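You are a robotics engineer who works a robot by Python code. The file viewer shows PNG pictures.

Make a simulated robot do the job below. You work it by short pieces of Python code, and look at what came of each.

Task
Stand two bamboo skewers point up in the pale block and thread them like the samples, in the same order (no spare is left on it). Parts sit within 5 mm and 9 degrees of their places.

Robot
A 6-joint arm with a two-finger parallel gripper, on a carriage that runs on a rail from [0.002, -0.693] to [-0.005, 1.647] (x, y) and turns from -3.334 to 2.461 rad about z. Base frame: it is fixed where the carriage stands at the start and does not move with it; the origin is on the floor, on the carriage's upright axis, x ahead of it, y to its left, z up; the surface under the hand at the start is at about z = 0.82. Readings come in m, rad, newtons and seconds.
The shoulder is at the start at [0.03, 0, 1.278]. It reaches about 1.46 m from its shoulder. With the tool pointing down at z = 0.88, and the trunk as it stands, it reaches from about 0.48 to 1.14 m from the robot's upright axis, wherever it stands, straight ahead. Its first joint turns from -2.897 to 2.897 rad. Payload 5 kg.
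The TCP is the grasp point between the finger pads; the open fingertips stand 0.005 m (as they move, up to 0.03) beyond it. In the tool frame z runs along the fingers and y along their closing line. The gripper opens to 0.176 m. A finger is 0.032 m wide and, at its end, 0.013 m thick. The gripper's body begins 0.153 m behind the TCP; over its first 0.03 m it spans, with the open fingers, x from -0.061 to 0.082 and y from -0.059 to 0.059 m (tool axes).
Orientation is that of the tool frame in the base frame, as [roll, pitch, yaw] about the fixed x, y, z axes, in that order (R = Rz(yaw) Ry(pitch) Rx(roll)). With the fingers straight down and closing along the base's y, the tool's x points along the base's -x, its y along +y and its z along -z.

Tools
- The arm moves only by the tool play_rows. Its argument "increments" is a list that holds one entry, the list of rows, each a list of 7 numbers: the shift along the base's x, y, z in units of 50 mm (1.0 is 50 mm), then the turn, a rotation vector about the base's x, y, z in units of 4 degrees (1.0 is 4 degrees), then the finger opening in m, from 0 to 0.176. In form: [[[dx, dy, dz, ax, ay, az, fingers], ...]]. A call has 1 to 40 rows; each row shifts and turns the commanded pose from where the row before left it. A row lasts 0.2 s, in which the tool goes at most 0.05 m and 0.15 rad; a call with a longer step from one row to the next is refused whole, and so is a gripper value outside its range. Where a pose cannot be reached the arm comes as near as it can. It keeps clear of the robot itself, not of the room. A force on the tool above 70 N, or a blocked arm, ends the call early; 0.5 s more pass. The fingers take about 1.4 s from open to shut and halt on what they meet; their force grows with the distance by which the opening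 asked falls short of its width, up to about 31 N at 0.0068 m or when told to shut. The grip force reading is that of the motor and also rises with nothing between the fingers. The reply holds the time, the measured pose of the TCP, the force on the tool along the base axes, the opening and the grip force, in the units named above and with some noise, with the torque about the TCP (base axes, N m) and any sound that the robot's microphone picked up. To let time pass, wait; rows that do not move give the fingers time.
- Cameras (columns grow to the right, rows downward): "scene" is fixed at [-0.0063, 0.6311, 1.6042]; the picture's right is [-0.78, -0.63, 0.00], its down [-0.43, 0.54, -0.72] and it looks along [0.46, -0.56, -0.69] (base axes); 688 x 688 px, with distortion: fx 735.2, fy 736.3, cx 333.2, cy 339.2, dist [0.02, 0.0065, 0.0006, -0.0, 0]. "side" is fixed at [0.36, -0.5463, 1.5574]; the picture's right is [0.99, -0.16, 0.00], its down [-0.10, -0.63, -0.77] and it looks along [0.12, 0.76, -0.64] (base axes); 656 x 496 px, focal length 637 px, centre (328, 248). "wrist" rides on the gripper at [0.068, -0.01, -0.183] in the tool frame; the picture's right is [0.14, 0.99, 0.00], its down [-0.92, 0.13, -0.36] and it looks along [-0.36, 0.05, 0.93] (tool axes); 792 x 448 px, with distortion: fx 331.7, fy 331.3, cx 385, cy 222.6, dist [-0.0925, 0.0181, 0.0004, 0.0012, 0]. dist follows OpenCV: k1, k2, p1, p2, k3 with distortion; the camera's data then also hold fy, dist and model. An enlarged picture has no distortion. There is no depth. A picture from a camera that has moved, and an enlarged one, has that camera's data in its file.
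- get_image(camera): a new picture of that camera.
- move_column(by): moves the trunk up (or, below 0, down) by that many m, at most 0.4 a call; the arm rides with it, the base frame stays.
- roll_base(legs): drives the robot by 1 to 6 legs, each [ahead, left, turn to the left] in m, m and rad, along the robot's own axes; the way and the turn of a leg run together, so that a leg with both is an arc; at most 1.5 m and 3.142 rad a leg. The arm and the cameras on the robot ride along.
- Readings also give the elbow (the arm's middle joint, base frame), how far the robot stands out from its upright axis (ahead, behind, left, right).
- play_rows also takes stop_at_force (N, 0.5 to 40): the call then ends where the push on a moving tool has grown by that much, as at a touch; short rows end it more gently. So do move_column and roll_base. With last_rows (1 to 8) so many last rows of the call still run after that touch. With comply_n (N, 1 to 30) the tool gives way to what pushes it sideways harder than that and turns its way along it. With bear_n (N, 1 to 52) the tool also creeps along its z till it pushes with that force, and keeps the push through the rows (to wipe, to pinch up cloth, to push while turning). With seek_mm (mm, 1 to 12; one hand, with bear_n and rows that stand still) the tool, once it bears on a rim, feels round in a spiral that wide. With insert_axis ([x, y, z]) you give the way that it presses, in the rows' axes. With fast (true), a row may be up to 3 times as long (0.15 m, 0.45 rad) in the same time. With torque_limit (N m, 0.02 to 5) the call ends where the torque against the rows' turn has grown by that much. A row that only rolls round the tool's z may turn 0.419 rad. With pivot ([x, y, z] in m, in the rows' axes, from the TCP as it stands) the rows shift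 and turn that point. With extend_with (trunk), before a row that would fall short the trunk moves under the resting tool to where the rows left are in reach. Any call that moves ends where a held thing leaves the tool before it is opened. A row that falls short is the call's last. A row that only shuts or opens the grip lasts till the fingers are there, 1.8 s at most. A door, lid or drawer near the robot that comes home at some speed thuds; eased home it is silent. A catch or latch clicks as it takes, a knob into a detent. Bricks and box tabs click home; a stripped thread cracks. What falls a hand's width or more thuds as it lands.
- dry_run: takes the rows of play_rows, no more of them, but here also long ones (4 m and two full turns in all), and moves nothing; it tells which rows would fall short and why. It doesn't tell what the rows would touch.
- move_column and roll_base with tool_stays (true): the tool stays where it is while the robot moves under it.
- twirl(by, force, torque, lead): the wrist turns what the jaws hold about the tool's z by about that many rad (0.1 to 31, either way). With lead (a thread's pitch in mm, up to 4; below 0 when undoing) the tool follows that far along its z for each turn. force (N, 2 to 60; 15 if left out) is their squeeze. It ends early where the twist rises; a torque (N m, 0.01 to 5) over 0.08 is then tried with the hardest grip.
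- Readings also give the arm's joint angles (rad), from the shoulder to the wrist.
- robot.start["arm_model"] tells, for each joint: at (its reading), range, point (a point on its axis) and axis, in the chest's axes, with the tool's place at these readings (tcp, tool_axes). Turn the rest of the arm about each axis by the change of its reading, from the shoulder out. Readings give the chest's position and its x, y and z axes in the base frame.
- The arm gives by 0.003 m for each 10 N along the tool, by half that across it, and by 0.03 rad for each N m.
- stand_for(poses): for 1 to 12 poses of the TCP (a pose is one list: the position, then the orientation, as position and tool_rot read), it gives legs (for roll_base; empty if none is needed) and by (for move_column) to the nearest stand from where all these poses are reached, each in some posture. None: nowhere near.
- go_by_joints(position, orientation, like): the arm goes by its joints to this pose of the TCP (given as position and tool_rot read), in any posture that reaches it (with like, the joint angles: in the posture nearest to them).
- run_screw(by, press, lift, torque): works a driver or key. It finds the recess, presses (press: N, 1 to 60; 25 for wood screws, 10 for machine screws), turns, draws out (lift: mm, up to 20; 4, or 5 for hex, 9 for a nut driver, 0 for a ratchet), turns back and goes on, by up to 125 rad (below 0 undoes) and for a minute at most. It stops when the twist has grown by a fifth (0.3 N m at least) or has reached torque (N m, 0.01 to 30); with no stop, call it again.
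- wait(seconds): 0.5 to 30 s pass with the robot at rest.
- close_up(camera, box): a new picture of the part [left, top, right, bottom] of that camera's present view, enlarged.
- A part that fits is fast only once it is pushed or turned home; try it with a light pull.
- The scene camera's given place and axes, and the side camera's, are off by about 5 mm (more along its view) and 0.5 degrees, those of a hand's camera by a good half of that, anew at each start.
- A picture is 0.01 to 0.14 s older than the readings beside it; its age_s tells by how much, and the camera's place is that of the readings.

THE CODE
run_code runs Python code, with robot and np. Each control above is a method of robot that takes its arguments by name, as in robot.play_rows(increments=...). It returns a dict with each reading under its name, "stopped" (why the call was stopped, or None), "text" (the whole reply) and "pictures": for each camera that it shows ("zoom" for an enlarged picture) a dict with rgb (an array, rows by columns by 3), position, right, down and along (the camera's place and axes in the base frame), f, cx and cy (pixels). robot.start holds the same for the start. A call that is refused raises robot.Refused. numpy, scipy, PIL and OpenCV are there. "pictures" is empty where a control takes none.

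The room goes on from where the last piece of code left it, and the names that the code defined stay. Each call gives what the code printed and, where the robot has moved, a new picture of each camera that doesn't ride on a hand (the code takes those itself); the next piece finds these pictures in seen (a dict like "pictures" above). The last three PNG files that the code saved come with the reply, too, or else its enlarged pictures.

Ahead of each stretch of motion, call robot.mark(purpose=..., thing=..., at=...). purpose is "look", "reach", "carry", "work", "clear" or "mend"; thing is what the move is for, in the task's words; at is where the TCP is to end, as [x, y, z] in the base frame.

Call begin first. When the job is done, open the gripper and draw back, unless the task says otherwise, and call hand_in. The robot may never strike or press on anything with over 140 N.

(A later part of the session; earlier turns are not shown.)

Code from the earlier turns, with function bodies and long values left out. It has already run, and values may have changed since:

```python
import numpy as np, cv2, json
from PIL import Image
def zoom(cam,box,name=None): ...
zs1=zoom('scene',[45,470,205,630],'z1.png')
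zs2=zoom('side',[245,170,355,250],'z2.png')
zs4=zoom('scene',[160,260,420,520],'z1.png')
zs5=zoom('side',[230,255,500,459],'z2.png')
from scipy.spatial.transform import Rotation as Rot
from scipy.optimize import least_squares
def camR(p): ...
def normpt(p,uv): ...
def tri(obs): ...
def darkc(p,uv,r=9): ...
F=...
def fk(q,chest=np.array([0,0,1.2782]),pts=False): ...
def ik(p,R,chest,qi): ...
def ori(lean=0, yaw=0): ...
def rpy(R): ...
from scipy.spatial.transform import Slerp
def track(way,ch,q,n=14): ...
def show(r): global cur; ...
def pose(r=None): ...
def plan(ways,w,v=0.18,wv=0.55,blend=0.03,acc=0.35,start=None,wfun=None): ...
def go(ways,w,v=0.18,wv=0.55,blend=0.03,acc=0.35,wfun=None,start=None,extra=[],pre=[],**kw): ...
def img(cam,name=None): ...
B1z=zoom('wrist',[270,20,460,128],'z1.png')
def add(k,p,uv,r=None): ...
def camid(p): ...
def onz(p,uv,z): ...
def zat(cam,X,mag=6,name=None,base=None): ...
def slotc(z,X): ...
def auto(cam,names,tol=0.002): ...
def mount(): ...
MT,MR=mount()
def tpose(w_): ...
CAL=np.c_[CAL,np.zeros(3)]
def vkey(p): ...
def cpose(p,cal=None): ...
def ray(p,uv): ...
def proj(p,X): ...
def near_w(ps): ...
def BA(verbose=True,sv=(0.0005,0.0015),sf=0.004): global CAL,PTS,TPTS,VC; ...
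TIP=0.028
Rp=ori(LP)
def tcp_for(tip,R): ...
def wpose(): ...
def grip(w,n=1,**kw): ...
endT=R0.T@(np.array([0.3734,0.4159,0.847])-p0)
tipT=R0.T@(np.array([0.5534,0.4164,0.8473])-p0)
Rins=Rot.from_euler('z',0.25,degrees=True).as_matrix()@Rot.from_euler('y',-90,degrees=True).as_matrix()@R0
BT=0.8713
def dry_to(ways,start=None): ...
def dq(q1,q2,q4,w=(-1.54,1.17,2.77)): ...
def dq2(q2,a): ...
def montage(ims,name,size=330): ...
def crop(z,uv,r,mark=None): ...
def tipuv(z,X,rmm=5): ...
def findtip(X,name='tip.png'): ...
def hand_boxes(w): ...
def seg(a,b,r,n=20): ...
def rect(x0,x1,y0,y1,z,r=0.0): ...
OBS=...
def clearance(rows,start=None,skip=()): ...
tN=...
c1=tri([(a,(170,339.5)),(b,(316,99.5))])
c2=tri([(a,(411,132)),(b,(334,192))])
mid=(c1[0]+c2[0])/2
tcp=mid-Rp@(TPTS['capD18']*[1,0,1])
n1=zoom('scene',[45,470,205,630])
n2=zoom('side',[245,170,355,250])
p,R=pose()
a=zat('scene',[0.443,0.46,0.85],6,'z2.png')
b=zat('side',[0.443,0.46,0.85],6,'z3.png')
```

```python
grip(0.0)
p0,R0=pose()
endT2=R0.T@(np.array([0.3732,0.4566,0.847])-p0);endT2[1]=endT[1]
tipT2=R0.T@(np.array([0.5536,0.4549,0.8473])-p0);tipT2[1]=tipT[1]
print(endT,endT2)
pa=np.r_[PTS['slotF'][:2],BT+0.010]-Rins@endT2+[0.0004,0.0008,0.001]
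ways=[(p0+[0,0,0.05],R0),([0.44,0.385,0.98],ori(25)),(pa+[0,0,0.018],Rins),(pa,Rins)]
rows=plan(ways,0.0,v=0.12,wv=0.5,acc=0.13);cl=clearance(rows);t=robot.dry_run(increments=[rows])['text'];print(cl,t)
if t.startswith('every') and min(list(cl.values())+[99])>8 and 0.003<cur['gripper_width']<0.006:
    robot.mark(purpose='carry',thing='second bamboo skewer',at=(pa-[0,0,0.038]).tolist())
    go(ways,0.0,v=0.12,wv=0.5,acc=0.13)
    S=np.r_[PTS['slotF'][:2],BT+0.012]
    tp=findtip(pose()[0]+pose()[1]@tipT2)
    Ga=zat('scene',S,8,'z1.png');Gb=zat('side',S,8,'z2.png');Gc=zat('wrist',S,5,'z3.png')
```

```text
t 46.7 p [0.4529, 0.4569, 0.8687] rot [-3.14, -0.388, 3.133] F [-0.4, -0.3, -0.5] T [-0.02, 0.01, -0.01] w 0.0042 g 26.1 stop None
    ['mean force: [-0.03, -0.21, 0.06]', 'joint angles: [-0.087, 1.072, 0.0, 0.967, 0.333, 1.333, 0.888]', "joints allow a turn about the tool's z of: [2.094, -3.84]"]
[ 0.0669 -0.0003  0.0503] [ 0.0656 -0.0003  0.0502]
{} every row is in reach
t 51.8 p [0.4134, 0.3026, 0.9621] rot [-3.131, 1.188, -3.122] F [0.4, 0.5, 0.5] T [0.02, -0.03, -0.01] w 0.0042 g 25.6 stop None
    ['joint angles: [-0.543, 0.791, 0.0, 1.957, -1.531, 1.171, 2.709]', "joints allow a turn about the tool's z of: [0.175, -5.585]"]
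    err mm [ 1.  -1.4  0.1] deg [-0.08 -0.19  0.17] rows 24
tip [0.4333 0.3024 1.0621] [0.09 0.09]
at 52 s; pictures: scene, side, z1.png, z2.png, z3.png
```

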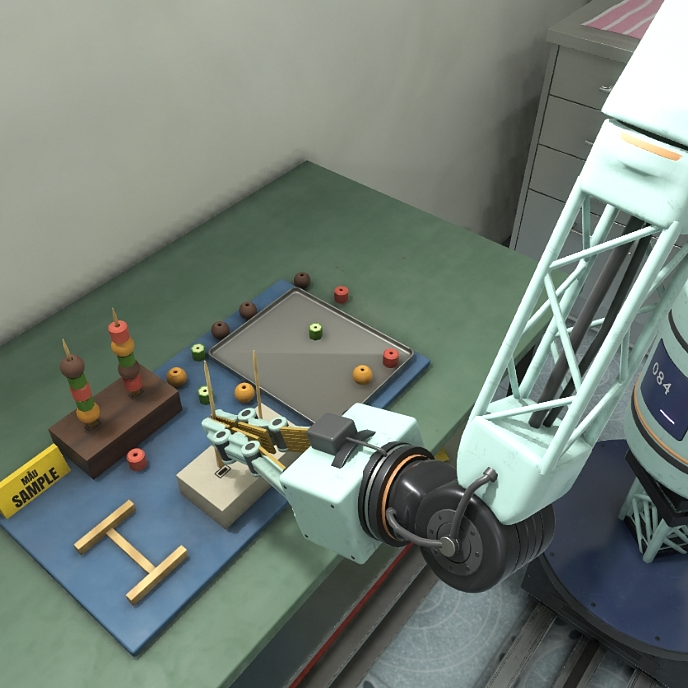

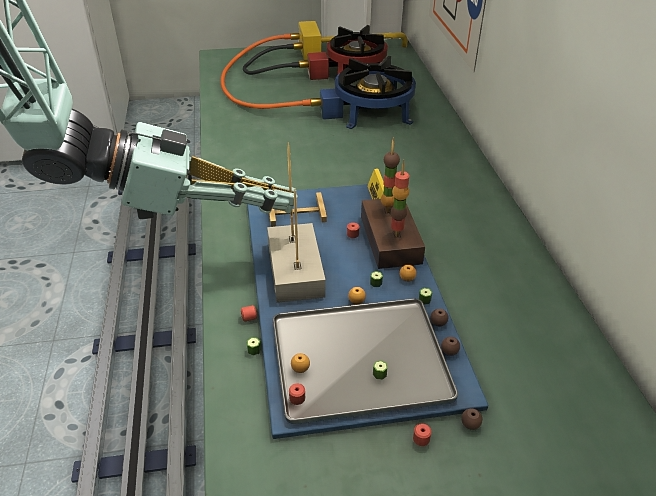

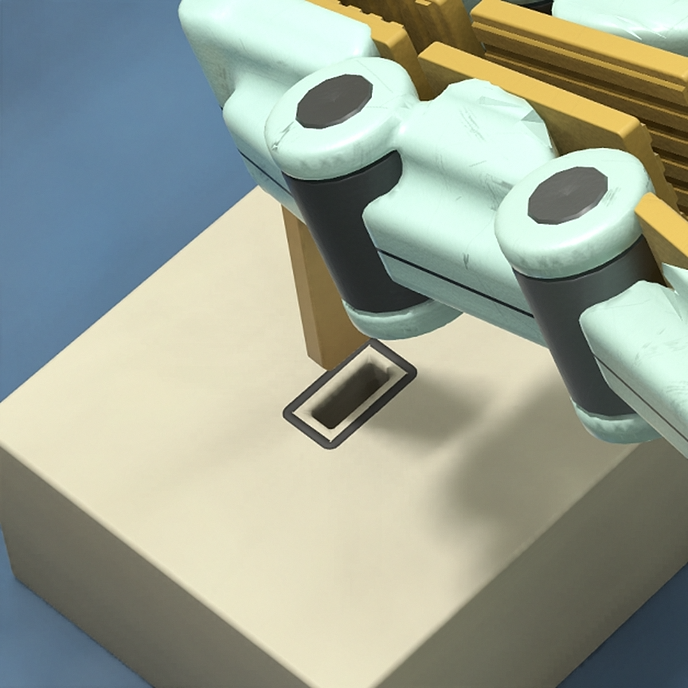

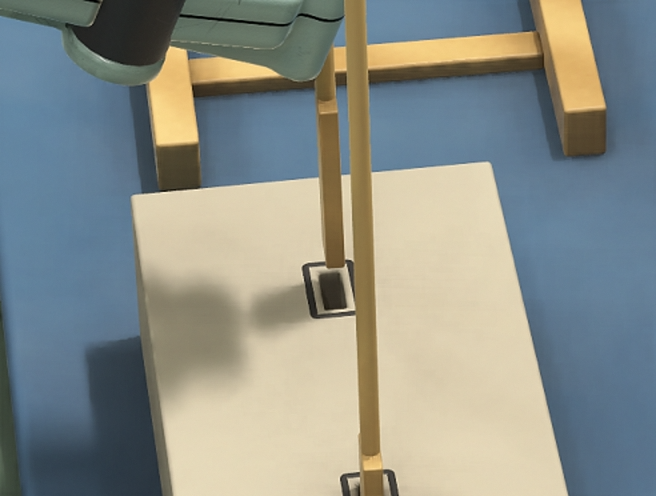

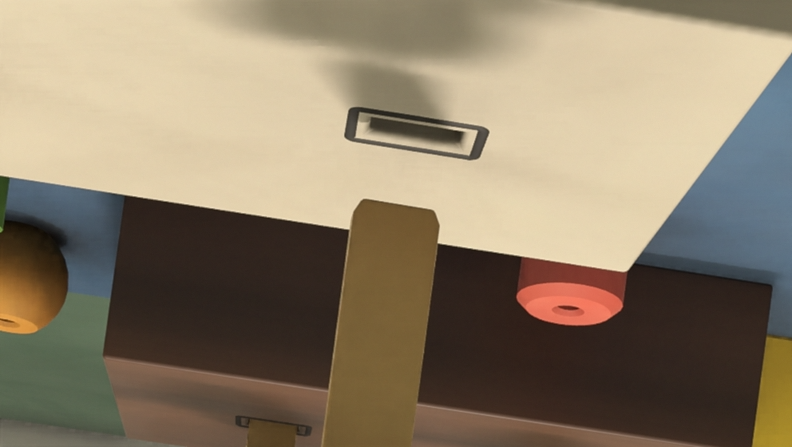

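```python
dw=proj(Gc,PTS['slotF'])-np.array([416.5,133.3])
e1=tri([(Ga,(328,371)),(Gc,np.array((434,210))+dw)]);e2=tri([(Gc,np.array((362,199))+dw),(Gb,(326,267.5))]);print(e1,e2)
ze=tp[2]-0.18
sx=onz(Gb,(335,267),ze+0.001)[0];sy=(e1[0][1]+e2[0][1])/2;print(sx,sy,ze)
d=np.array([PTS['slotF'][0]-sx,PTS['slotF'][1]-sy,0]);print(d)
if np.linalg.norm(d)<0.002:
    p,R=pose();dz=tp[2]-1.0238+0.0022
    robot.mark(purpose='work',thing='second bamboo skewer into the pale block',at=(p+d-[0,0,dz]).tolist())
    r=go([(p+d-[0,0,0.005],R),(p+d-[0,0,dz],R)],0.0,v=0.018,acc=0.03,blend=0.002,stop_at_force=6,extra=[[0,0,0,0,0,0,0]]*2)
    tF=findtip([0.434,0.3028,1.024],'z1.png');Gc=zat('wrist',S,4,'z3.png')
```

```text
(array([0.4331, 0.3066, 0.8821]), [np.float64(0.08205284912569487), np.float64(0.08205284912571537)]) (array([0.4322, 0.2965, 0.8825]), [np.float64(0.0346186286954285), np.float64(0.03461862869554485)])
0.4340903564665889 0.3015747549839684 0.8821282584389338
[-0.0002  0.0012  0.    ]
t 55.4 p [0.4132, 0.3043, 0.9245] rot [-3.126, 1.191, -3.12] F [1.9, -1.3, 4.6] T [-0.05, -0.18, 0.01] w 0.0042 g 25.9 stop None
    ['mean force: [2.06, -1.0, 4.66]', 'joint angles: [-0.545, 0.848, 0.0, 1.95, -1.55, 1.175, 2.765]', "joints allow a turn about the tool's z of: [0.175, -5.76]"]
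    err mm [-0.   0.5  2.9] deg [-0.1  -0.17 -0.15] rows 17
tip [0.4306 0.3043 1.023 ] [1.05 1.05]
at 55 s; pictures: scene, side, z1.png, z3.png
```

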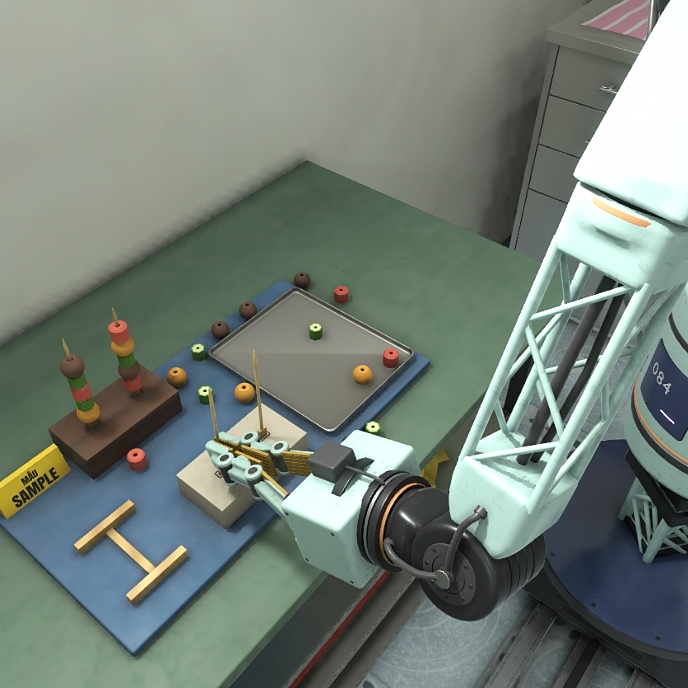

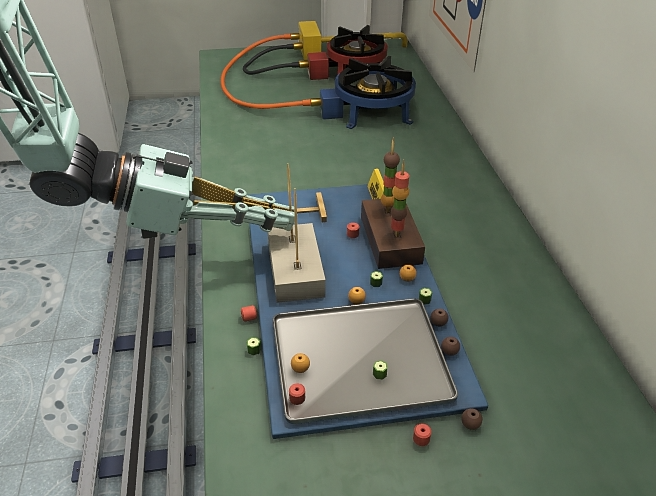

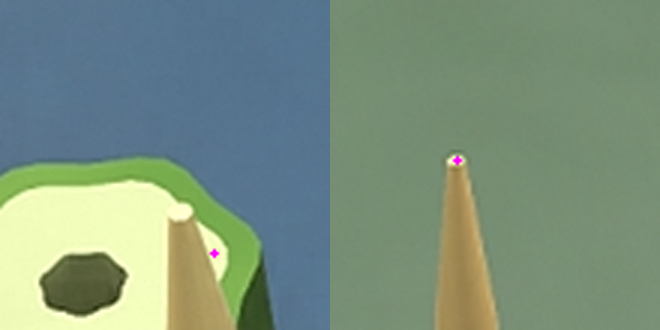

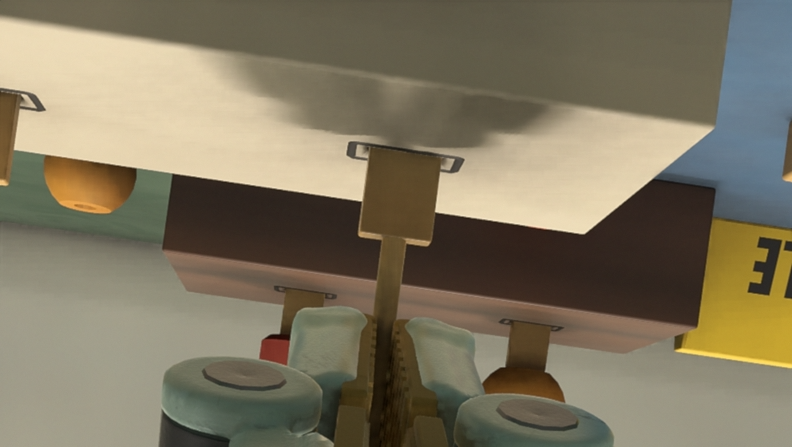

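```python
robot.mark(purpose='clear',thing='second bamboo skewer',at=[0.381,0.304,0.94])
grip(0.018)
print('mat',[onz(zs5,uv,0.832) for uv in ((102,438),(627,367))],tri([(zs5,(627,367)),(zs4,(327,51))]),onz(zs2,(9,158),0.832),onz(B1z,(19,70),0.832))
for z_ in (0.840,0.843,0.846):
    print(z_,'side',[onz(zs5,uv,z_)[:2] for uv in ((119,270),(511,230),(290,124),(350,378))])
    print(z_,'scene',[onz(zs4,uv,z_)[:2] for uv in ((570,352),(240,154),(290,357),(520,154))])
zat('scene',[0.614,0.325,0.95],5.5,'z1.png');zat('side',[0.63,0.0,0.845],4.5,'z2.png');zat('side',[0.39,0.06,0.845],4,'z3.png')
```

```text
t 56.4 p [0.4132, 0.3043, 0.9244] rot [-3.125, 1.193, -3.118] F [0.8, -0.3, 0.3] T [0.02, -0.01, -0.02] w 0.0177 g 0.0 stop None
    ['mean force: [0.11, -0.01, 0.48]', 'joint angles: [-0.545, 0.848, 0.0, 1.951, -1.552, 1.176, 2.765]', "joints allow a turn about the tool's z of: [0.175, -5.76]"]
mat [array([ 0.3655, -0.0535,  0.832 ]), array([ 0.6633, -0.052 ,  0.832 ])] (array([ 0.6621, -0.0523,  0.831 ]), [np.float64(1.6202724403555633), np.float64(1.6202724403554147)]) [0.3635 0.5043 0.832 ] [ 0.3672 -0.051   0.832 ]
0.84 side [array([0.3854, 0.0547]), array([0.6248, 0.0498]), array([0.5078, 0.1599]), array([ 0.505 , -0.0412])]
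0.84 scene [array([0.3845, 0.0594]), array([0.6272, 0.0589]), array([0.4958, 0.1565]), array([ 0.5012, -0.0459])]
0.843 side [array([0.3853, 0.0522]), array([0.6237, 0.0474]), array([0.5072, 0.1569]), array([ 0.5044, -0.0433])]
0.843 scene [array([0.383 , 0.0617]), array([0.6247, 0.0612]), array([0.4938, 0.1583]), array([ 0.4992, -0.0432])]
0.846 side [array([0.3852, 0.0497]), array([0.6226, 0.0449]), array([0.5066, 0.154 ]), array([ 0.5038, -0.0455])]
0.846 scene [array([0.3814, 0.0639]), array([0.6222, 0.0634]), array([0.4918, 0.1602]), array([ 0.4972, -0.0406])]
at 56 s; pictures: scene, side, z1.png, z2.png, z3.png
```

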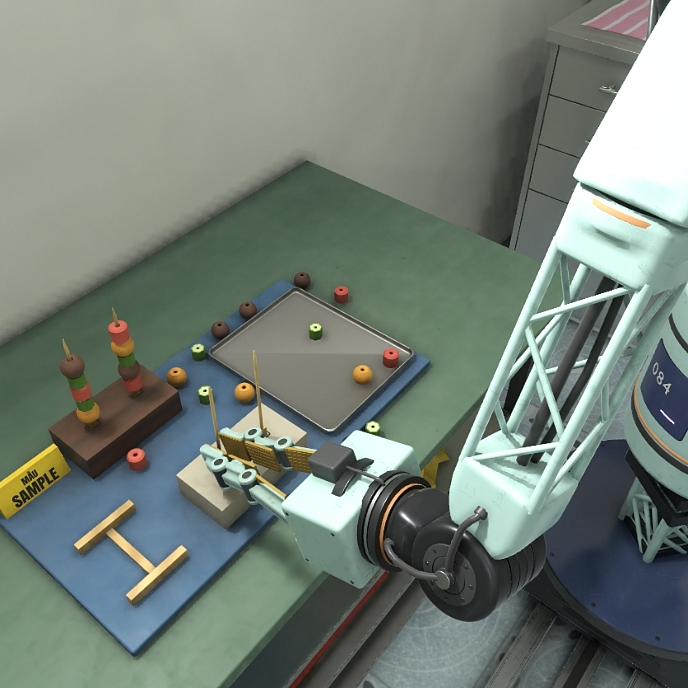

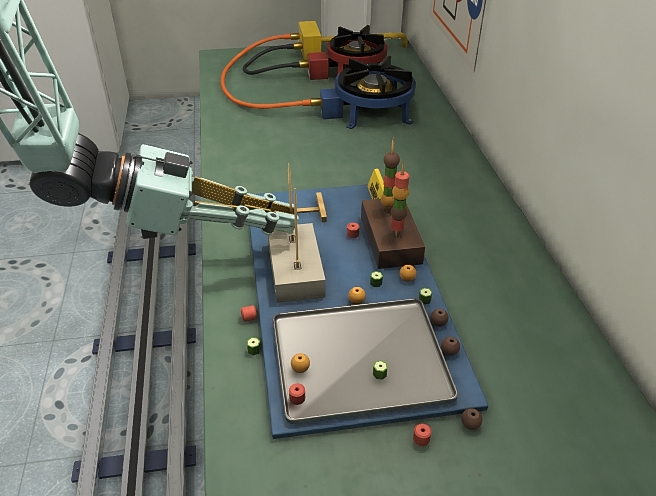

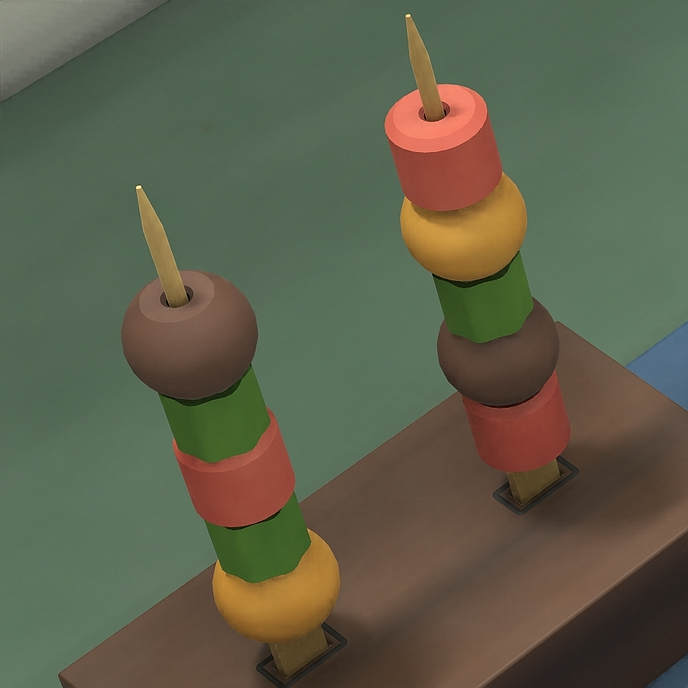

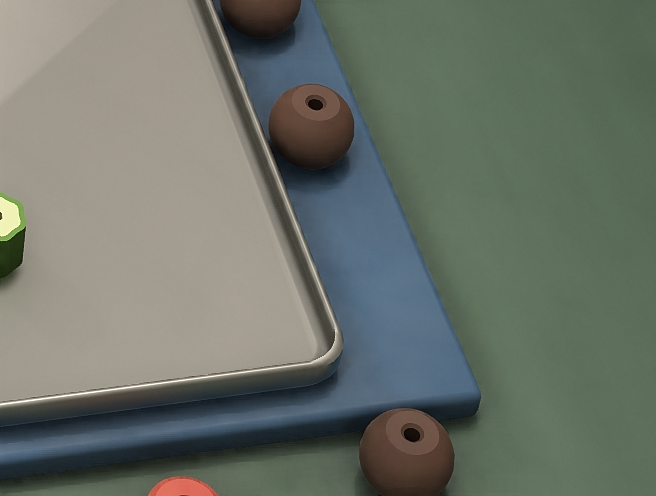

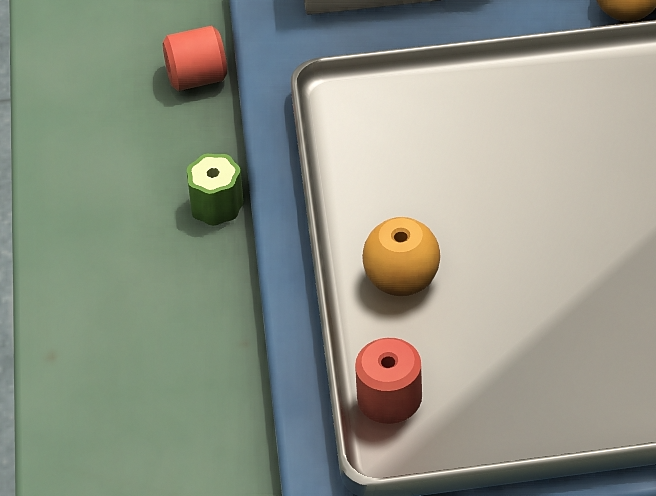

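```python
DIM={'O':(0.026,0.023),'B':(0.026,0.023),'R':(0.021,0.022),'G':(0.019,0.018)}
FLOOR=dict(B1=.82,R1=.82,G4=.82,B2=.832,B3=.832,G2=.832,O1=.832,G3=.832,O2=.832,R4=.832,G1=.836,O3=.836,R2=.836)
for k,z_ in FLOOR.items():
    d_,h_=DIM[k[0]];OBS[k]=[np.r_[PTS[k][:2],z_+h_/2,0.0135]]
OBS['R3']=[np.r_[tri([(zs4,(483,539)),(zs5,(45,142))])[0],0.015]];print(OBS['R3'])
OBS['tray']=rect(.384,.625,-.043,.158,.8415,.0015)+rect(.386,.623,-.041,.156,.837,.002)
OBS['mat']=rect(.364,.664,-.054,.506,.831,.001)+rect(.364,.664,-.054,.506,.826,.001)
for k in ('tray','mat'):
    v=np.array(OBS[k]);OBS[k]=list(v)+list((v[1:]+v[:-1])/2)
OBS['skF']=seg([.434,.3028,.87],[.434,.3028,1.024],.002)
OBS['rack']=rect(.403,.508,.393,.475,.845)
def hand_boxes(w):
    h=w/2;B=[]
    for s in (1,-1):
        for x,y0,y1,z0,z1_ in ((.016,h,h+.013,.018,.0285),(.016,h,h+.021,-.006,.018),(.018,h,h+.030,-.03,-.005),(.018,h,h+.032,-.08,-.03),(.018,h,max(.056,h+.032),-.153,-.08)):
            B.append(([-x,min(s*y0,s*y1),z0],[x,max(s*y0,s*y1),z1_]))
    B.append(([-.04,-.06,-.26],[.04,.06,-.153]));B.append(([-.062,-.03,-.24],[.087,.03,-.153]))
    return np.array(B)
def grasp_pose(k,yaw,off=0,lean=0,up=0.005):
    R=ori(lean,yaw);return np.r_[PTS[k][:2],FLOOR[k]+up]+R[:,0]*off-R[:,2]*TIP,R
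def stat(p,R,w,skip): return clearance([[0,0,0,0,0,0,w]],(p,R),skip)
gone=[]
for k in ['O2','G3','R4','G1','B2','R2','B1','G4','G2','O3','R1','B3']:
    out=[]
    for yaw in range(-15,136,15):
        best=max([(min(list(stat(*grasp_pose(k,yaw,o),DIM[k[0]][0]+0.012,[k]+gone).values())+[30])-abs(o)*100,o) for o in (0,-.004,.004)])
        out.append(f"{yaw}:{best[0]:.0f}({best[1]*1000:.0f})")
    print(k,' '.join(out));gone.append(k)
def capfind(z,X,R,rad=0.0054,smm=3.5):
    o,Rc=cpose(z);sc=z['f']/((X-o)@Rc[:,2])/1000;uv=proj(z,X)
    J=np.array([proj(z,X+R[:,1]*rad)-uv,proj(z,X+R[:,2]*rad)-uv]).T
    n=int(np.abs(J).sum(1).max()*1.4)+2;yy,xx=np.mgrid[-n:n+1,-n:n+1]
    rr=np.linalg.norm(np.einsum('ij,jab->iab',np.linalg.inv(J),np.array([xx,yy])),axis=0)
    T=cv2.GaussianBlur((rr>1).astype(np.float32),(0,0),0.8);M=(rr<1.4).astype(np.float32)
    T0=(T-(T*M).sum()/M.sum())*M
    s=int(smm*sc);u,v=int(round(uv[0])),int(round(uv[1]));H,W=z['rgb'].shape[:2]
    if u-n-s<0 or v-n-s<0 or u+n+s>=W or v+n+s>=H: return None
    g=np.log(z['rgb'][v-n-s:v+n+s+1,u-n-s:u+n+s+1,1].astype(np.float32)+10)
    cc=lambda a,b:cv2.matchTemplate(a,b.astype(np.float32),cv2.TM_CCORR)
    g=g-g.mean();c=cc(g,T0)/np.sqrt(np.maximum(cc(g*g,M)-cc(g,M)**2/M.sum(),1e-6)*(T0**2).sum())
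    j,i=np.unravel_index(c.argmax(),c.shape)
    if not(0<i<2*s and 0<j<2*s): return None
    sp=lambda a,b,c_:0.5*(a-c_)/(a-2*b+c_)
    return np.array([u-s+i+sp(*c[j,i-1:i+2]),v-s+j+sp(*c[j-1:j+2,i])]),c[j,i]
def locate(verbose=True):
    """TCP as the fixed cameras see it (fingertip = TCP + TIP along z)"""
    p,R=pose();h=cur['gripper_width']/2;obs=[]
    for c in ('scene','side'):
        z=zat(c,p-R[:,2]*0.04,4.5)
        if z is None: continue
        o,_=cpose(z);dirn=R.T@(o-p);dirn/=np.linalg.norm(dirn);sx=np.sign(dirn[0])
        if abs(dirn[0])<0.2: continue
        for j,(dy,dz) in enumerate(((0.018,-0.017),(0.0193,-0.067))):
            for s in (1,-1):
                T=np.array([sx*0.0173,s*(h+dy),dz]);f=capfind(z,p+R@T,R)
                if f and f[1]>0.8: obs.append((z,f[0],T,j,s,c))
    def res(x):
        e=[(proj(z,p+x[:3]+R@(T+[0,s*x[3+j],0]))-uv)/0.7 for z,uv,T,j,s,c in obs]
        return np.r_[np.ravel(e),x[:3]/[0.001,0.001,0.0007],x[3:]/0.001]
    s=least_squares(res,np.zeros(5),x_scale=0.001,loss='soft_l1')
    if verbose: print('locate',p+s.x[:3],'d mm',np.round(s.x*1000,1),[o[5][:2] for o in obs],'rms',np.round(np.sqrt(np.mean(s.fun**2)),2))
    return p+s.x[:3],R
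locate();
```

```text
[array([0.348 , 0.1772, 0.8302, 0.015 ])]
O2 -15:-2(0) 0:-2(0) 15:-2(0) 30:-2(0) 45:-2(0) 60:-2(0) 75:-2(-4) 90:0(0) 105:-2(0) 120:-2(0) 135:-2(0)
G3 -15:0(0) 0:0(0) 15:5(4) 30:12(4) 45:15(4) 60:8(4) 75:3(4) 90:5(0) 105:4(0) 120:0(0) 135:0(0)
R4 -15:-0(4) 0:5(4) 15:0(0) 30:-0(4) 45:0(0) 60:0(0) 75:-2(4) 90:-5(0) 105:-4(0) 120:-4(-4) 135:-0(-4)
G1 -15:26(4) 0:28(0) 15:26(-4) 30:26(-4) 45:29(-4) 60:30(0) 75:30(0) 90:30(0) 105:30(0) 120:30(0) 135:30(-4)
B2 -15:-2(0) 0:2(-4) 15:-2(0) 30:-2(0) 45:-2(0) 60:-2(0) 75:-2(0) 90:-1(0) 105:-2(0) 120:-2(0) 135:-2(0)
R2 -15:0(-4) 0:2(0) 15:-2(0) 30:-2(0) 45:-2(0) 60:-2(0) 75:-2(0) 90:-2(0) 105:-2(0) 120:-2(0) 135:-2(0)
B1 -15:-1(-4) 0:-2(0) 15:-2(0) 30:-2(0) 45:-2(0) 60:-2(0) 75:-1(4) 90:1(4) 105:-1(0) 120:-1(0) 135:-1(0)
G4 -15:-1(0) 0:-1(4) 15:-1(0) 30:-1(0) 45:-2(4) 60:-2(0) 75:-2(0) 90:-2(0) 105:-2(0) 120:-2(0) 135:-2(0)
G2 -15:-2(0) 0:-2(0) 15:-1(-4) 30:1(-4) 45:3(0) 60:1(-4) 75:-2(0) 90:-2(0) 105:-2(0) 120:-2(0) 135:-2(0)
O3 -15:8(-4) 0:16(-4) 15:8(-4) 30:3(-4) 45:-1(-4) 60:-2(0) 75:-2(0) 90:-2(0) 105:-2(0) 120:-2(0) 135:-1(4)
R1 -15:-2(0) 0:-1(0) 15:-2(0) 30:-1(4) 45:-1(0) 60:2(4) 75:6(4) 90:15(4) 105:6(4) 120:2(4) 135:-1(0)
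B3 -15:-2(0) 0:2(-4) 15:-2(0) 30:-2(0) 45:-2(0) 60:-2(0) 75:-2(0) 90:-1(0) 105:-2(0) 120:-2(0) 135:-2(0)
locate [0.4118 0.3032 0.9234] d mm [-1.4 -1.1 -1.   0.2  0.1] ['sc', 'sc', 'sc', 'sc', 'si', 'si', 'si', 'si'] rms 0.7
at 56 s; pictures: 264_zoom.png, 266_zoom.png
```

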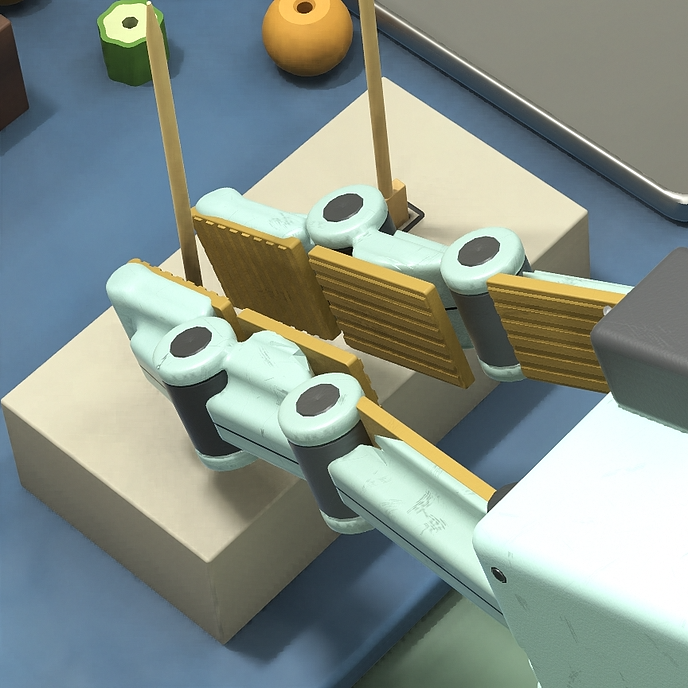

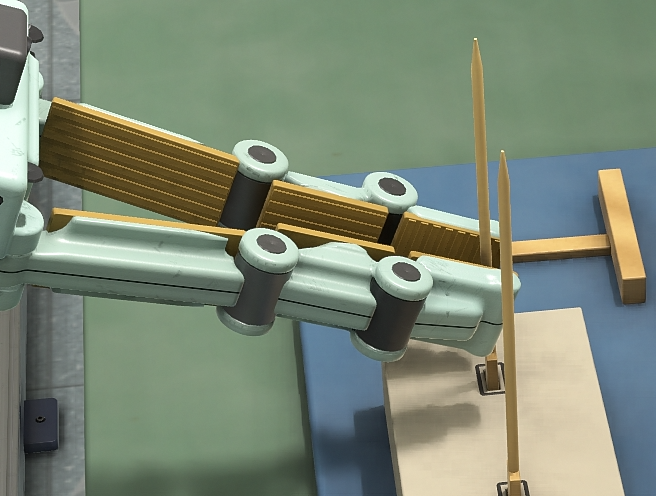

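```python
def hand_boxes(w):
    h=w/2;B=[]
    for s in (1,-1):
        for x,y0,y1,z0,z1_ in ((.016,h,h+.013,-.006,.0285),(.008,h,h+.018,.005,.018),(.008,h,h+.022,-.008,.005),(.018,h,h+.024,-.028,-.006),(.018,h,h+.030,-.024,-.011),(.018,h,h+.032,-.08,-.024),(.018,h,max(.056,h+.032),-.153,-.08)):
            B.append(([-x,min(s*y0,s*y1),z0],[x,max(s*y0,s*y1),z1_]))
    B.append(([-.04,-.06,-.26],[.04,.06,-.153]));B.append(([-.062,-.03,-.24],[.087,.03,-.153]))
    return np.array(B)
gone=[]
for k,ups,leans in [('O2',[.006],[0]),('G3',[.004],[0]),('R4',[.006],[0,10]),('G1',[.004],[0]),('B3',[.006],[0]),('R2',[.006,.011],[0]),('B2',[.006],[0]),('B1',[.006],[0]),('G2',[.005],[0]),('G4',[.005],[0]),('O3',[.006],[0]),('R1',[.005],[0])]:
    out=[]
    for up in ups:
      for ln in leans:
        for yaw in range(-10,121,10):
            for o in (0,-.004,.004,-.007,.007):
                c=stat(*grasp_pose(k,yaw,o,ln,up),DIM[k[0]][0]+0.010,[k]+gone)
                out.append((round(min(list(c.values())+[12])-abs(o)*200,1),yaw,o,ln,up,{a:b for a,b in c.items() if b<12}))
    out.sort(key=lambda a:-a[0]);print(k)
    for o in out[:4]: print('   ',o)
    gone.append(k)
# ridge phase of the green parts, from the wrist/side views
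def ridge(z,X):
    an=np.radians(np.arange(0,360,3));rr=np.arange(0.0045,0.0092,0.0002)
    uv=np.array([[proj(z,X+r_*np.array([np.cos(a),np.sin(a),0])) for r_ in rr] for a in an],np.float32)
    g=cv2.remap(z['rgb'][...,0].astype(np.float32),uv[...,0],uv[...,1],cv2.INTER_LINEAR).mean(1)
    c=[(g*np.exp(1j*n*an)).sum() for n in range(5,10)];n=int(np.argmax(np.abs(c)))+5
    return n,np.degrees(np.angle(c[n-5]))/n
for k in ('G1','G2','G3','G4'): print(k,[ridge(p,PTS[k]) for p,uv in F[k] if 'rgb' in p and p['f']>3000])
zs=zat('side',[0.614,0.32,0.94],7,'z1.png')
im=zs['rgb'].copy()
for X in ([0.6141,0.2885,0.9338],[0.614,0.3585,0.952]):
    for a in np.arange(7)*2*np.pi/7:
        if np.sin(a)<0.2: cv2.circle(im,tuple(np.round(proj(zs,np.array(X)+0.0095*np.array([np.cos(a),np.sin(a),0]))).astype(int)),1,(255,0,255),-1)
Image.fromarray(cv2.resize(im[60:360,230:430],None,fx=3,fy=3,interpolation=cv2.INTER_CUBIC)).save('z1.png')
```

```text
O2
    (4.2, 90, -0.004, 0, 0.006, {'block': 5.9, 'G3': 5.0, 'tray': 6.5})
    (3.1, 80, -0.007, 0, 0.006, {'block': 6.6, 'G3': 6.1, 'tray': 4.5})
    (2.5, 90, 0, 0, 0.006, {'block': 5.9, 'G3': 8.5, 'tray': 2.5})
    (1.0, 90, -0.007, 0, 0.006, {'block': 5.9, 'G3': 2.4, 'tray': 9.5})
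G3
    (12, 40, 0, 0, 0.004, {})
    (12.0, 50, 0, 0, 0.004, {})
    (11.2, 30, 0.004, 0, 0.004, {})
    (11.2, 40, 0.004, 0, 0.004, {})
R4
    (12, 0, 0, 10, 0.006, {})
    (11.2, 0, 0.004, 10, 0.006, {})
    (10.6, -10, 0.007, 10, 0.006, {})
    (10.6, 0, 0.007, 10, 0.006, {})
G1
    (12, -10, 0, 0, 0.004, {})
    (12, 0, 0, 0, 0.004, {})
    (12, 10, 0, 0, 0.004, {})
    (12, 20, 0, 0, 0.004, {})
B3
    (3.9, 0, -0.007, 0, 0.006, {'B2': 10.1, 'G2': 5.3, 'tray': 5.3, 'mat': 5.5})
    (1.5, 0, -0.004, 0, 0.006, {'B2': 10.1, 'G2': 4.4, 'tray': 2.3, 'mat': 6.2})
    (-1.1, -10, -0.007, 0, 0.006, {'B2': 9.2, 'G2': 7.0, 'tray': 0.3, 'mat': 5.5})
    (-1.3, 10, -0.007, 0, 0.006, {'B2': 11.1, 'G2': 4.6, 'tray': 0.1, 'mat': 5.5})
R2
    (7.4, 0, -0.004, 0, 0.011, {'O3': 8.2, 'tray': 8.9})
    (6.8, 0, -0.007, 0, 0.011, {'O3': 8.2, 'tray': 10.6})
    (5.9, -10, -0.007, 0, 0.011, {'O3': 9.2, 'tray': 7.3})
    (5.6, 0, -0.004, 0, 0.006, {'O3': 6.5, 'tray': 6.4})
B2
    (3.8, 0, -0.007, 0, 0.006, {'tray': 5.2, 'mat': 5.5})
    (1.4, 0, -0.004, 0, 0.006, {'tray': 2.2, 'mat': 6.3})
    (-1.2, -10, -0.007, 0, 0.006, {'tray': 0.2, 'mat': 5.5})
    (-1.4, 10, -0.007, 0, 0.006, {'tray': -0.0, 'mat': 5.5})
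B1
    (3.2, 90, 0.007, 0, 0.006, {'mat': 4.6})
    (0.8, 90, 0.004, 0, 0.006, {'mat': 1.6})
    (-1.0, 70, 0, 0, 0.006, {'tray': -0.8, 'mat': -1.0})
    (-1.0, 80, 0, 0, 0.006, {'tray': 3.0, 'mat': -1.0})
G2
    (4.0, 40, 0, 0, 0.005, {'tray': 4.0, 'mat': 4.8})
    (3.7, 40, -0.004, 0, 0.005, {'O1': 9.9, 'tray': 6.9, 'mat': 4.5})
    (3.1, 30, -0.007, 0, 0.005, {'O1': 9.9, 'tray': 6.3, 'mat': 4.5})
    (3.1, 40, -0.007, 0, 0.005, {'O1': 8.5, 'tray': 8.8, 'mat': 4.5})
G4
    (1.0, 0, 0.007, 0, 0.005, {'mat': 2.4})
    (-1.0, -10, 0, 0, 0.005, {'tray': 10.3, 'mat': -1.0})
    (-1.0, 0, 0, 0, 0.005, {'mat': -1.0})
    (-1.0, 10, 0, 0, 0.005, {'tray': 10.3, 'mat': -1.0})
O3
    (12, 0, 0, 0, 0.006, {})
    (11.2, 0, -0.004, 0, 0.006, {})
    (10.7, -10, -0.004, 0, 0.006, {'tray': 11.5})
    (10.7, 10, -0.004, 0, 0.006, {'tray': 11.5})
R1
    (11.2, 90, 0.004, 0, 0.005, {})
    (11.0, 90, 0, 0, 0.005, {'mat': 11.0})
    (10.6, 80, 0.007, 0, 0.005, {})
    (10.6, 90, 0.007, 0, 0.005, {})
G1 [(7, np.float64(20.908299512561456)), (7, np.float64(20.928722446308473))]
G2 [(7, np.float64(-8.664948324072775)), (7, np.float64(-8.735329821059425))]
G3 [(7, np.float64(-19.555014691867843)), (7, np.float64(-19.512786684208955))]
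G4 [(7, np.float64(1.7723712430004104)), (7, np.float64(1.8974719530480968))]
at 56 s; pictures: z1.png
```

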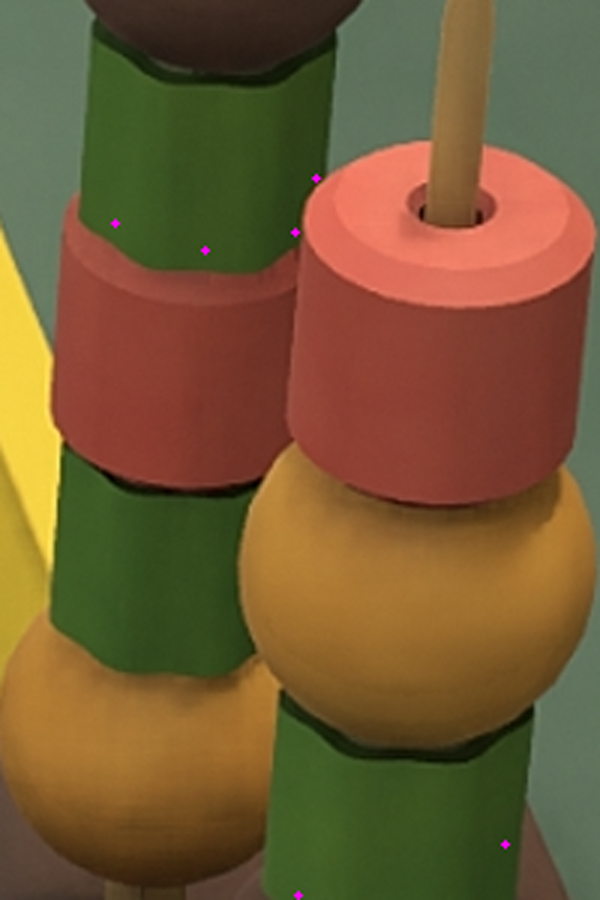

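```python
p,R=pose()
g,Rg=grasp_pose('O2',90,-0.004,0,0.006)
def mixR(Ra,Rb,t): return Slerp([0,1],Rot.from_matrix([Ra,Rb]))(t).as_matrix()
ways=[([0.378,0.304,0.942],R),([0.372,0.19,0.965],mixR(R,Rg,0.35)),([0.45,0.135,0.965],mixR(R,Rg,0.75)),(g+[0,0,0.075],Rg),(g+[0,0,0.028],Rg)]
wf=lambda s,p:0.018 if s<0.04 else 0.036
kw=dict(v=0.14,wv=0.6,acc=0.12,blend=[0.012,0.05,0.05,0.025],wfun=wf)
rows=plan(ways,0.036,**kw);print(len(rows),clearance(rows))
pp,RR=p,R
for rw in rows:
    c=clearance([rw],(pp,RR));pp=pp+np.array(rw[:3])*0.05;RR=Rot.from_rotvec(np.radians(np.array(rw[3:6])*4)).as_matrix()@RR;print(pp,c)
print(robot.dry_run(increments=[rows])['text'])
```

```text
25 {'skN': 18.4, 'block': 14.5, 'G3': 17.2, 'O2': 14.9, 'tray': 23.8, 'skF': 5.3}
[0.4111 0.3043 0.9254] {'skF': 5.3}
[0.4049 0.3042 0.9286] {'skF': 5.3}
[0.3945 0.3041 0.9338] {'skF': 5.3}
[0.3817 0.3025 0.9404] {'skF': 12.0}
[0.3773 0.2901 0.9448] {'skF': 24.3}
[0.3763 0.2711 0.9486] {'skN': 22.5, 'skF': 24.7}
[0.3752 0.2507 0.9528] {'skN': 18.4, 'skF': 29.6}
[0.3741 0.2303 0.9569] {'skN': 19.5}
[0.3743 0.211  0.9606] {'skN': 25.1}
[0.3782 0.1949 0.9632] {}
[0.3857 0.1821 0.9647] {}
[0.3968 0.1725 0.965 ] {}
[0.4091 0.1639 0.965 ] {}
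[0.4213 0.1552 0.965 ] {}
[0.4337 0.1472 0.9648] {}
[0.4476 0.1441 0.9632] {}
[0.4632 0.1465 0.9599] {}
[0.4805 0.1546 0.955 ] {}
[0.4989 0.1663 0.949 ] {}
[0.5147 0.1764 0.9419] {}
[0.5219 0.181  0.9294] {}
[0.5234 0.182  0.9149] {'block': 23.8}
[0.5234 0.182  0.9033] {'block': 18.8, 'G3': 25.0, 'O2': 22.6}
[0.5234 0.182  0.8963] {'block': 15.4, 'G3': 19.1, 'O2': 16.8, 'tray': 26.0}
[0.5234 0.182  0.894 ] {'block': 14.5, 'G3': 17.2, 'O2': 14.9, 'tray': 23.8}
every row is in reach
at 56 s; pictures: scene, side
```

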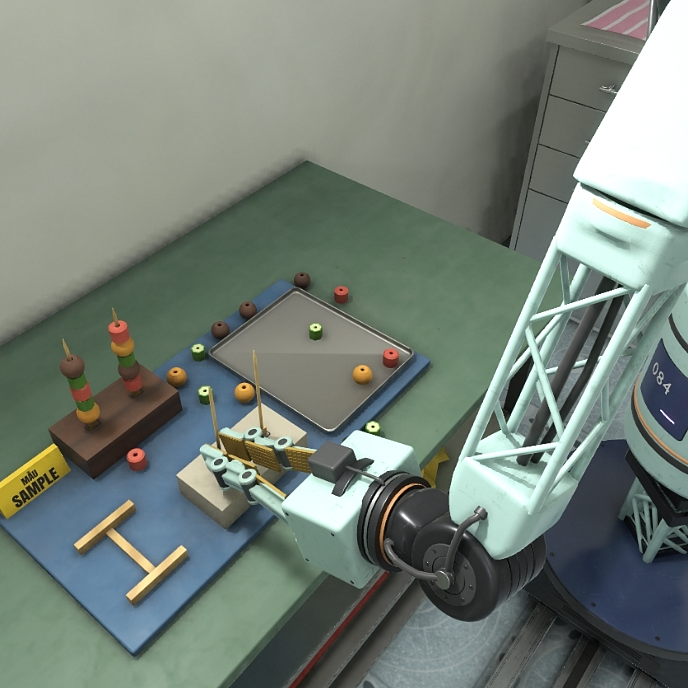

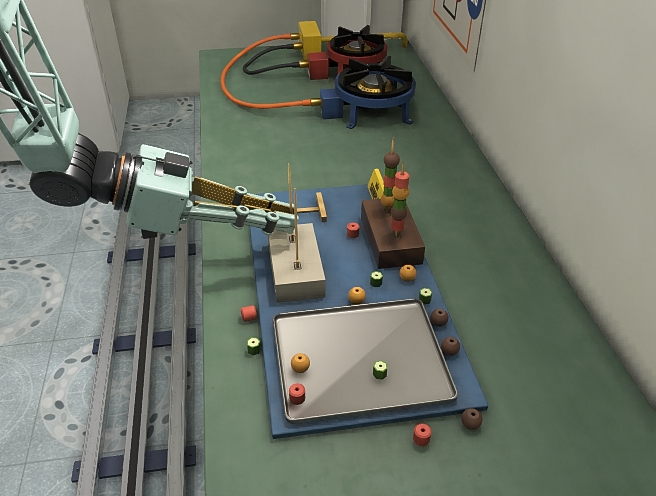

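```python
robot.mark(purpose='reach',thing='orange ball',at=g.tolist())
go(ways,0.036,**kw)
pl,Rl=locate();print('to target',np.round((g-pl)*1000,1))
def views(X,mw=4,name='z1.png'):
    a=zat('scene',X,7);b=zat('side',X,7);c=zat('wrist',X,mw)
    montage([a['rgb'],b['rgb'][:,80:-80],c['rgb'][:,150:-150]],name,470);return a,b,c
tN=findtip(tN,'z2.png')
a,b,c=views(PTS['O2']+[0,0,0.01])
```

```text
t 62.3 p [0.5214, 0.1818, 0.8927] rot [3.135, -0.007, -1.575] F [-0.3, 1.1, -1.1] T [-0.03, 0.04, 0.01] w 0.0359 g 0.0 stop None
    ['joint angles: [0.044, 0.679, 0.0, 1.761, 0.003, 0.712, -0.703]', "joints allow a turn about the tool's z of: [3.665, -2.269]"]
    err mm [-2.  -0.2 -1.3] deg [-0.4   0.38 -0.24] rows 25
locate [0.5225 0.1819 0.8912] d mm [ 1.1  0.1 -1.5  0.1 -0. ] ['sc', 'sc', 'sc', 'sc', 'si', 'si', 'si', 'si'] rms 0.63
to target [  0.9   0.2 -25.2]
tip [0.4343 0.2328 1.0238] [0.07 0.07]
at 62 s; pictures: scene, side, z2.png, z1.png
```

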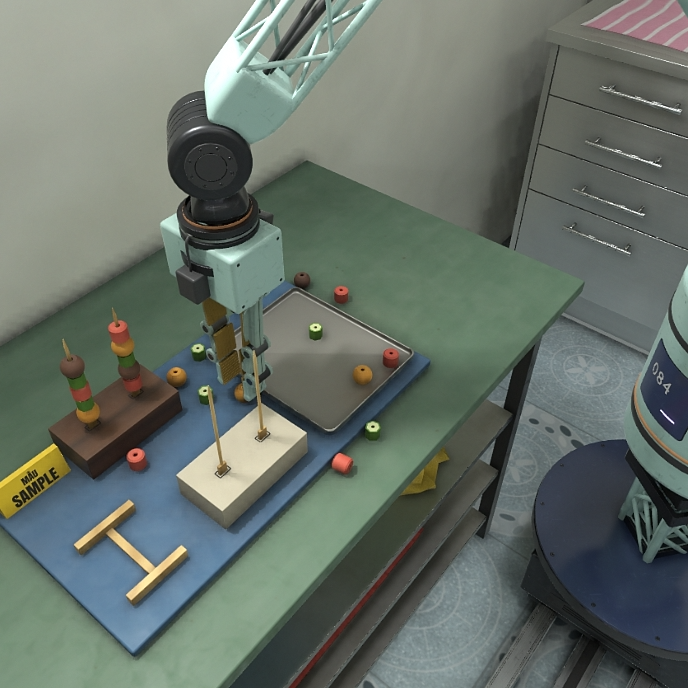

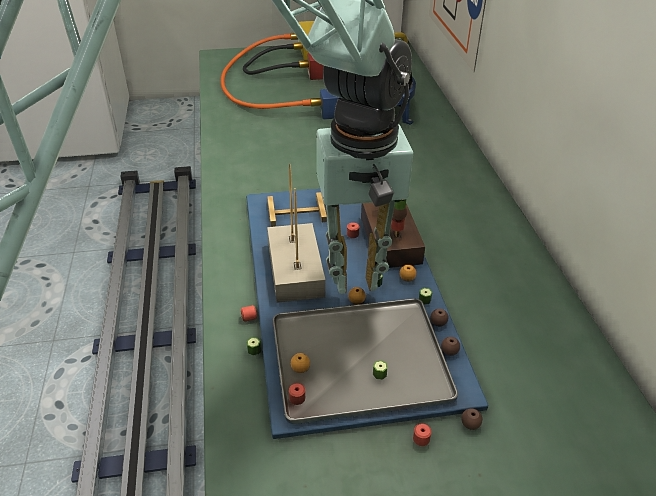

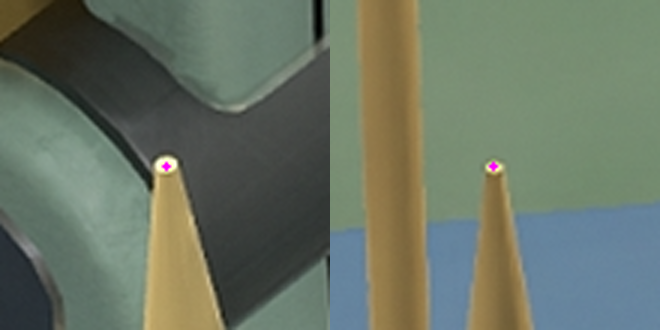

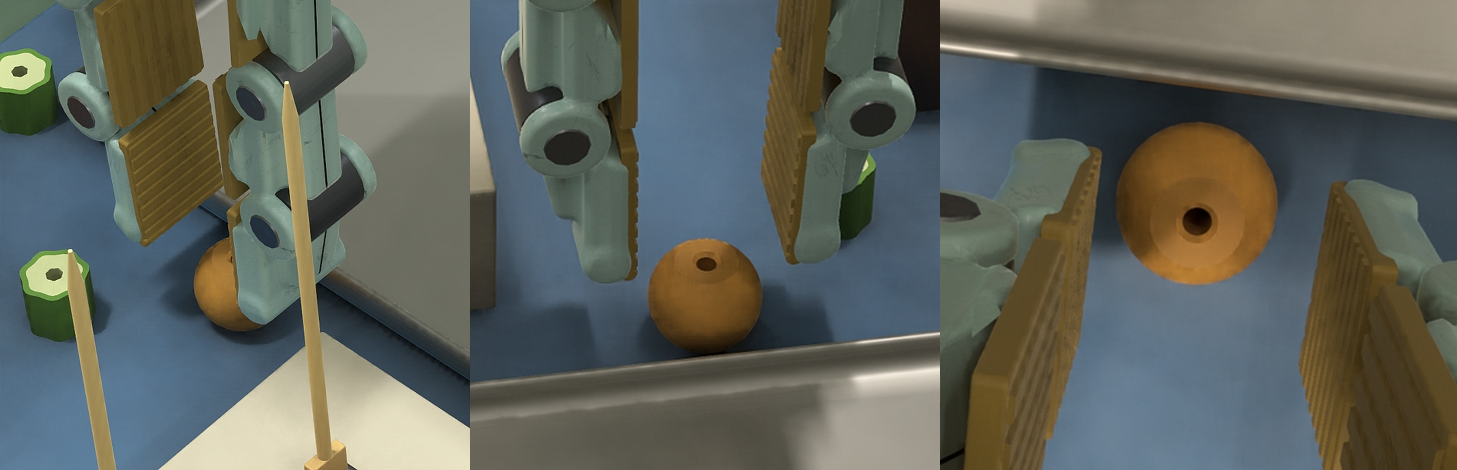

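```python
def toolcam(): return MT+MR@CAL[2,:3],MR@cv2.Rodrigues(CAL[2,3:6])[0]
def toolray(z,uv):
    o,R=toolcam();n=normpt(z,uv)/(1+CAL[2,6]);return o,R@np.r_[n,1]
def toolproj(z,T):
    o,R=toolcam();c=R.T@(T-o);c[:2]*=1+CAL[2,6];return np.array([z['cx']+z['f']*c[0]/c[2],z['cy']+z['f']*c[1]/c[2]])
def hole_tool(T):
    """hole seen by the wrist camera, in tool axes, at the guessed depth"""
    z=zoom('wrist',[318,175,450,250]);uv=toolproj(z,T);sc=z['f']/(T[2]-MT[2])/1000
    m=darkc(z,uv,int(5.5*sc));m=darkc(z,m,int(4.6*sc));m=darkc(z,m,int(4.6*sc))
    o,d=toolray(z,m);return o+d*(T[2]-o[2])/d[2],crop(z,m,int(18*sc),[m])
go([(g,Rg)],0.036,v=0.04,acc=0.07,start=(pl,Rl))
pl,Rl=locate();HT=Rl.T@(PTS['O2']-pl);hw,im=hole_tool(HT);print('hole in tool',HT*1000,hw*1000)
a,b,c=views(PTS['O2'])
```

```text
t 64.0 p [0.5233, 0.1814, 0.8687] rot [3.141, -0.003, -1.565] F [0.2, 0.2, -0.4] T [-0.02, -0.05, -0.02] w 0.0359 g 0.1 stop None
    ['joint angles: [0.044, 0.703, 0.0, 1.778, 0.002, 0.663, -0.71]', "joints allow a turn about the tool's z of: [3.665, -2.269]"]
    err mm [-0.1 -0.6  2.7] deg [-0.17  0.03  0.33] rows 7
locate [0.5235 0.1811 0.8666] d mm [ 0.2 -0.3 -2.1  0.1 -0. ] ['sc', 'sc', 'sc', 'sc', 'si', 'si', 'si', 'si'] rms 0.82
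hole in tool [ 3.0138  0.1076 12.5846] [ 3.4948 -0.1564 12.5846]
at 64 s; pictures: scene, side, z1.png
```

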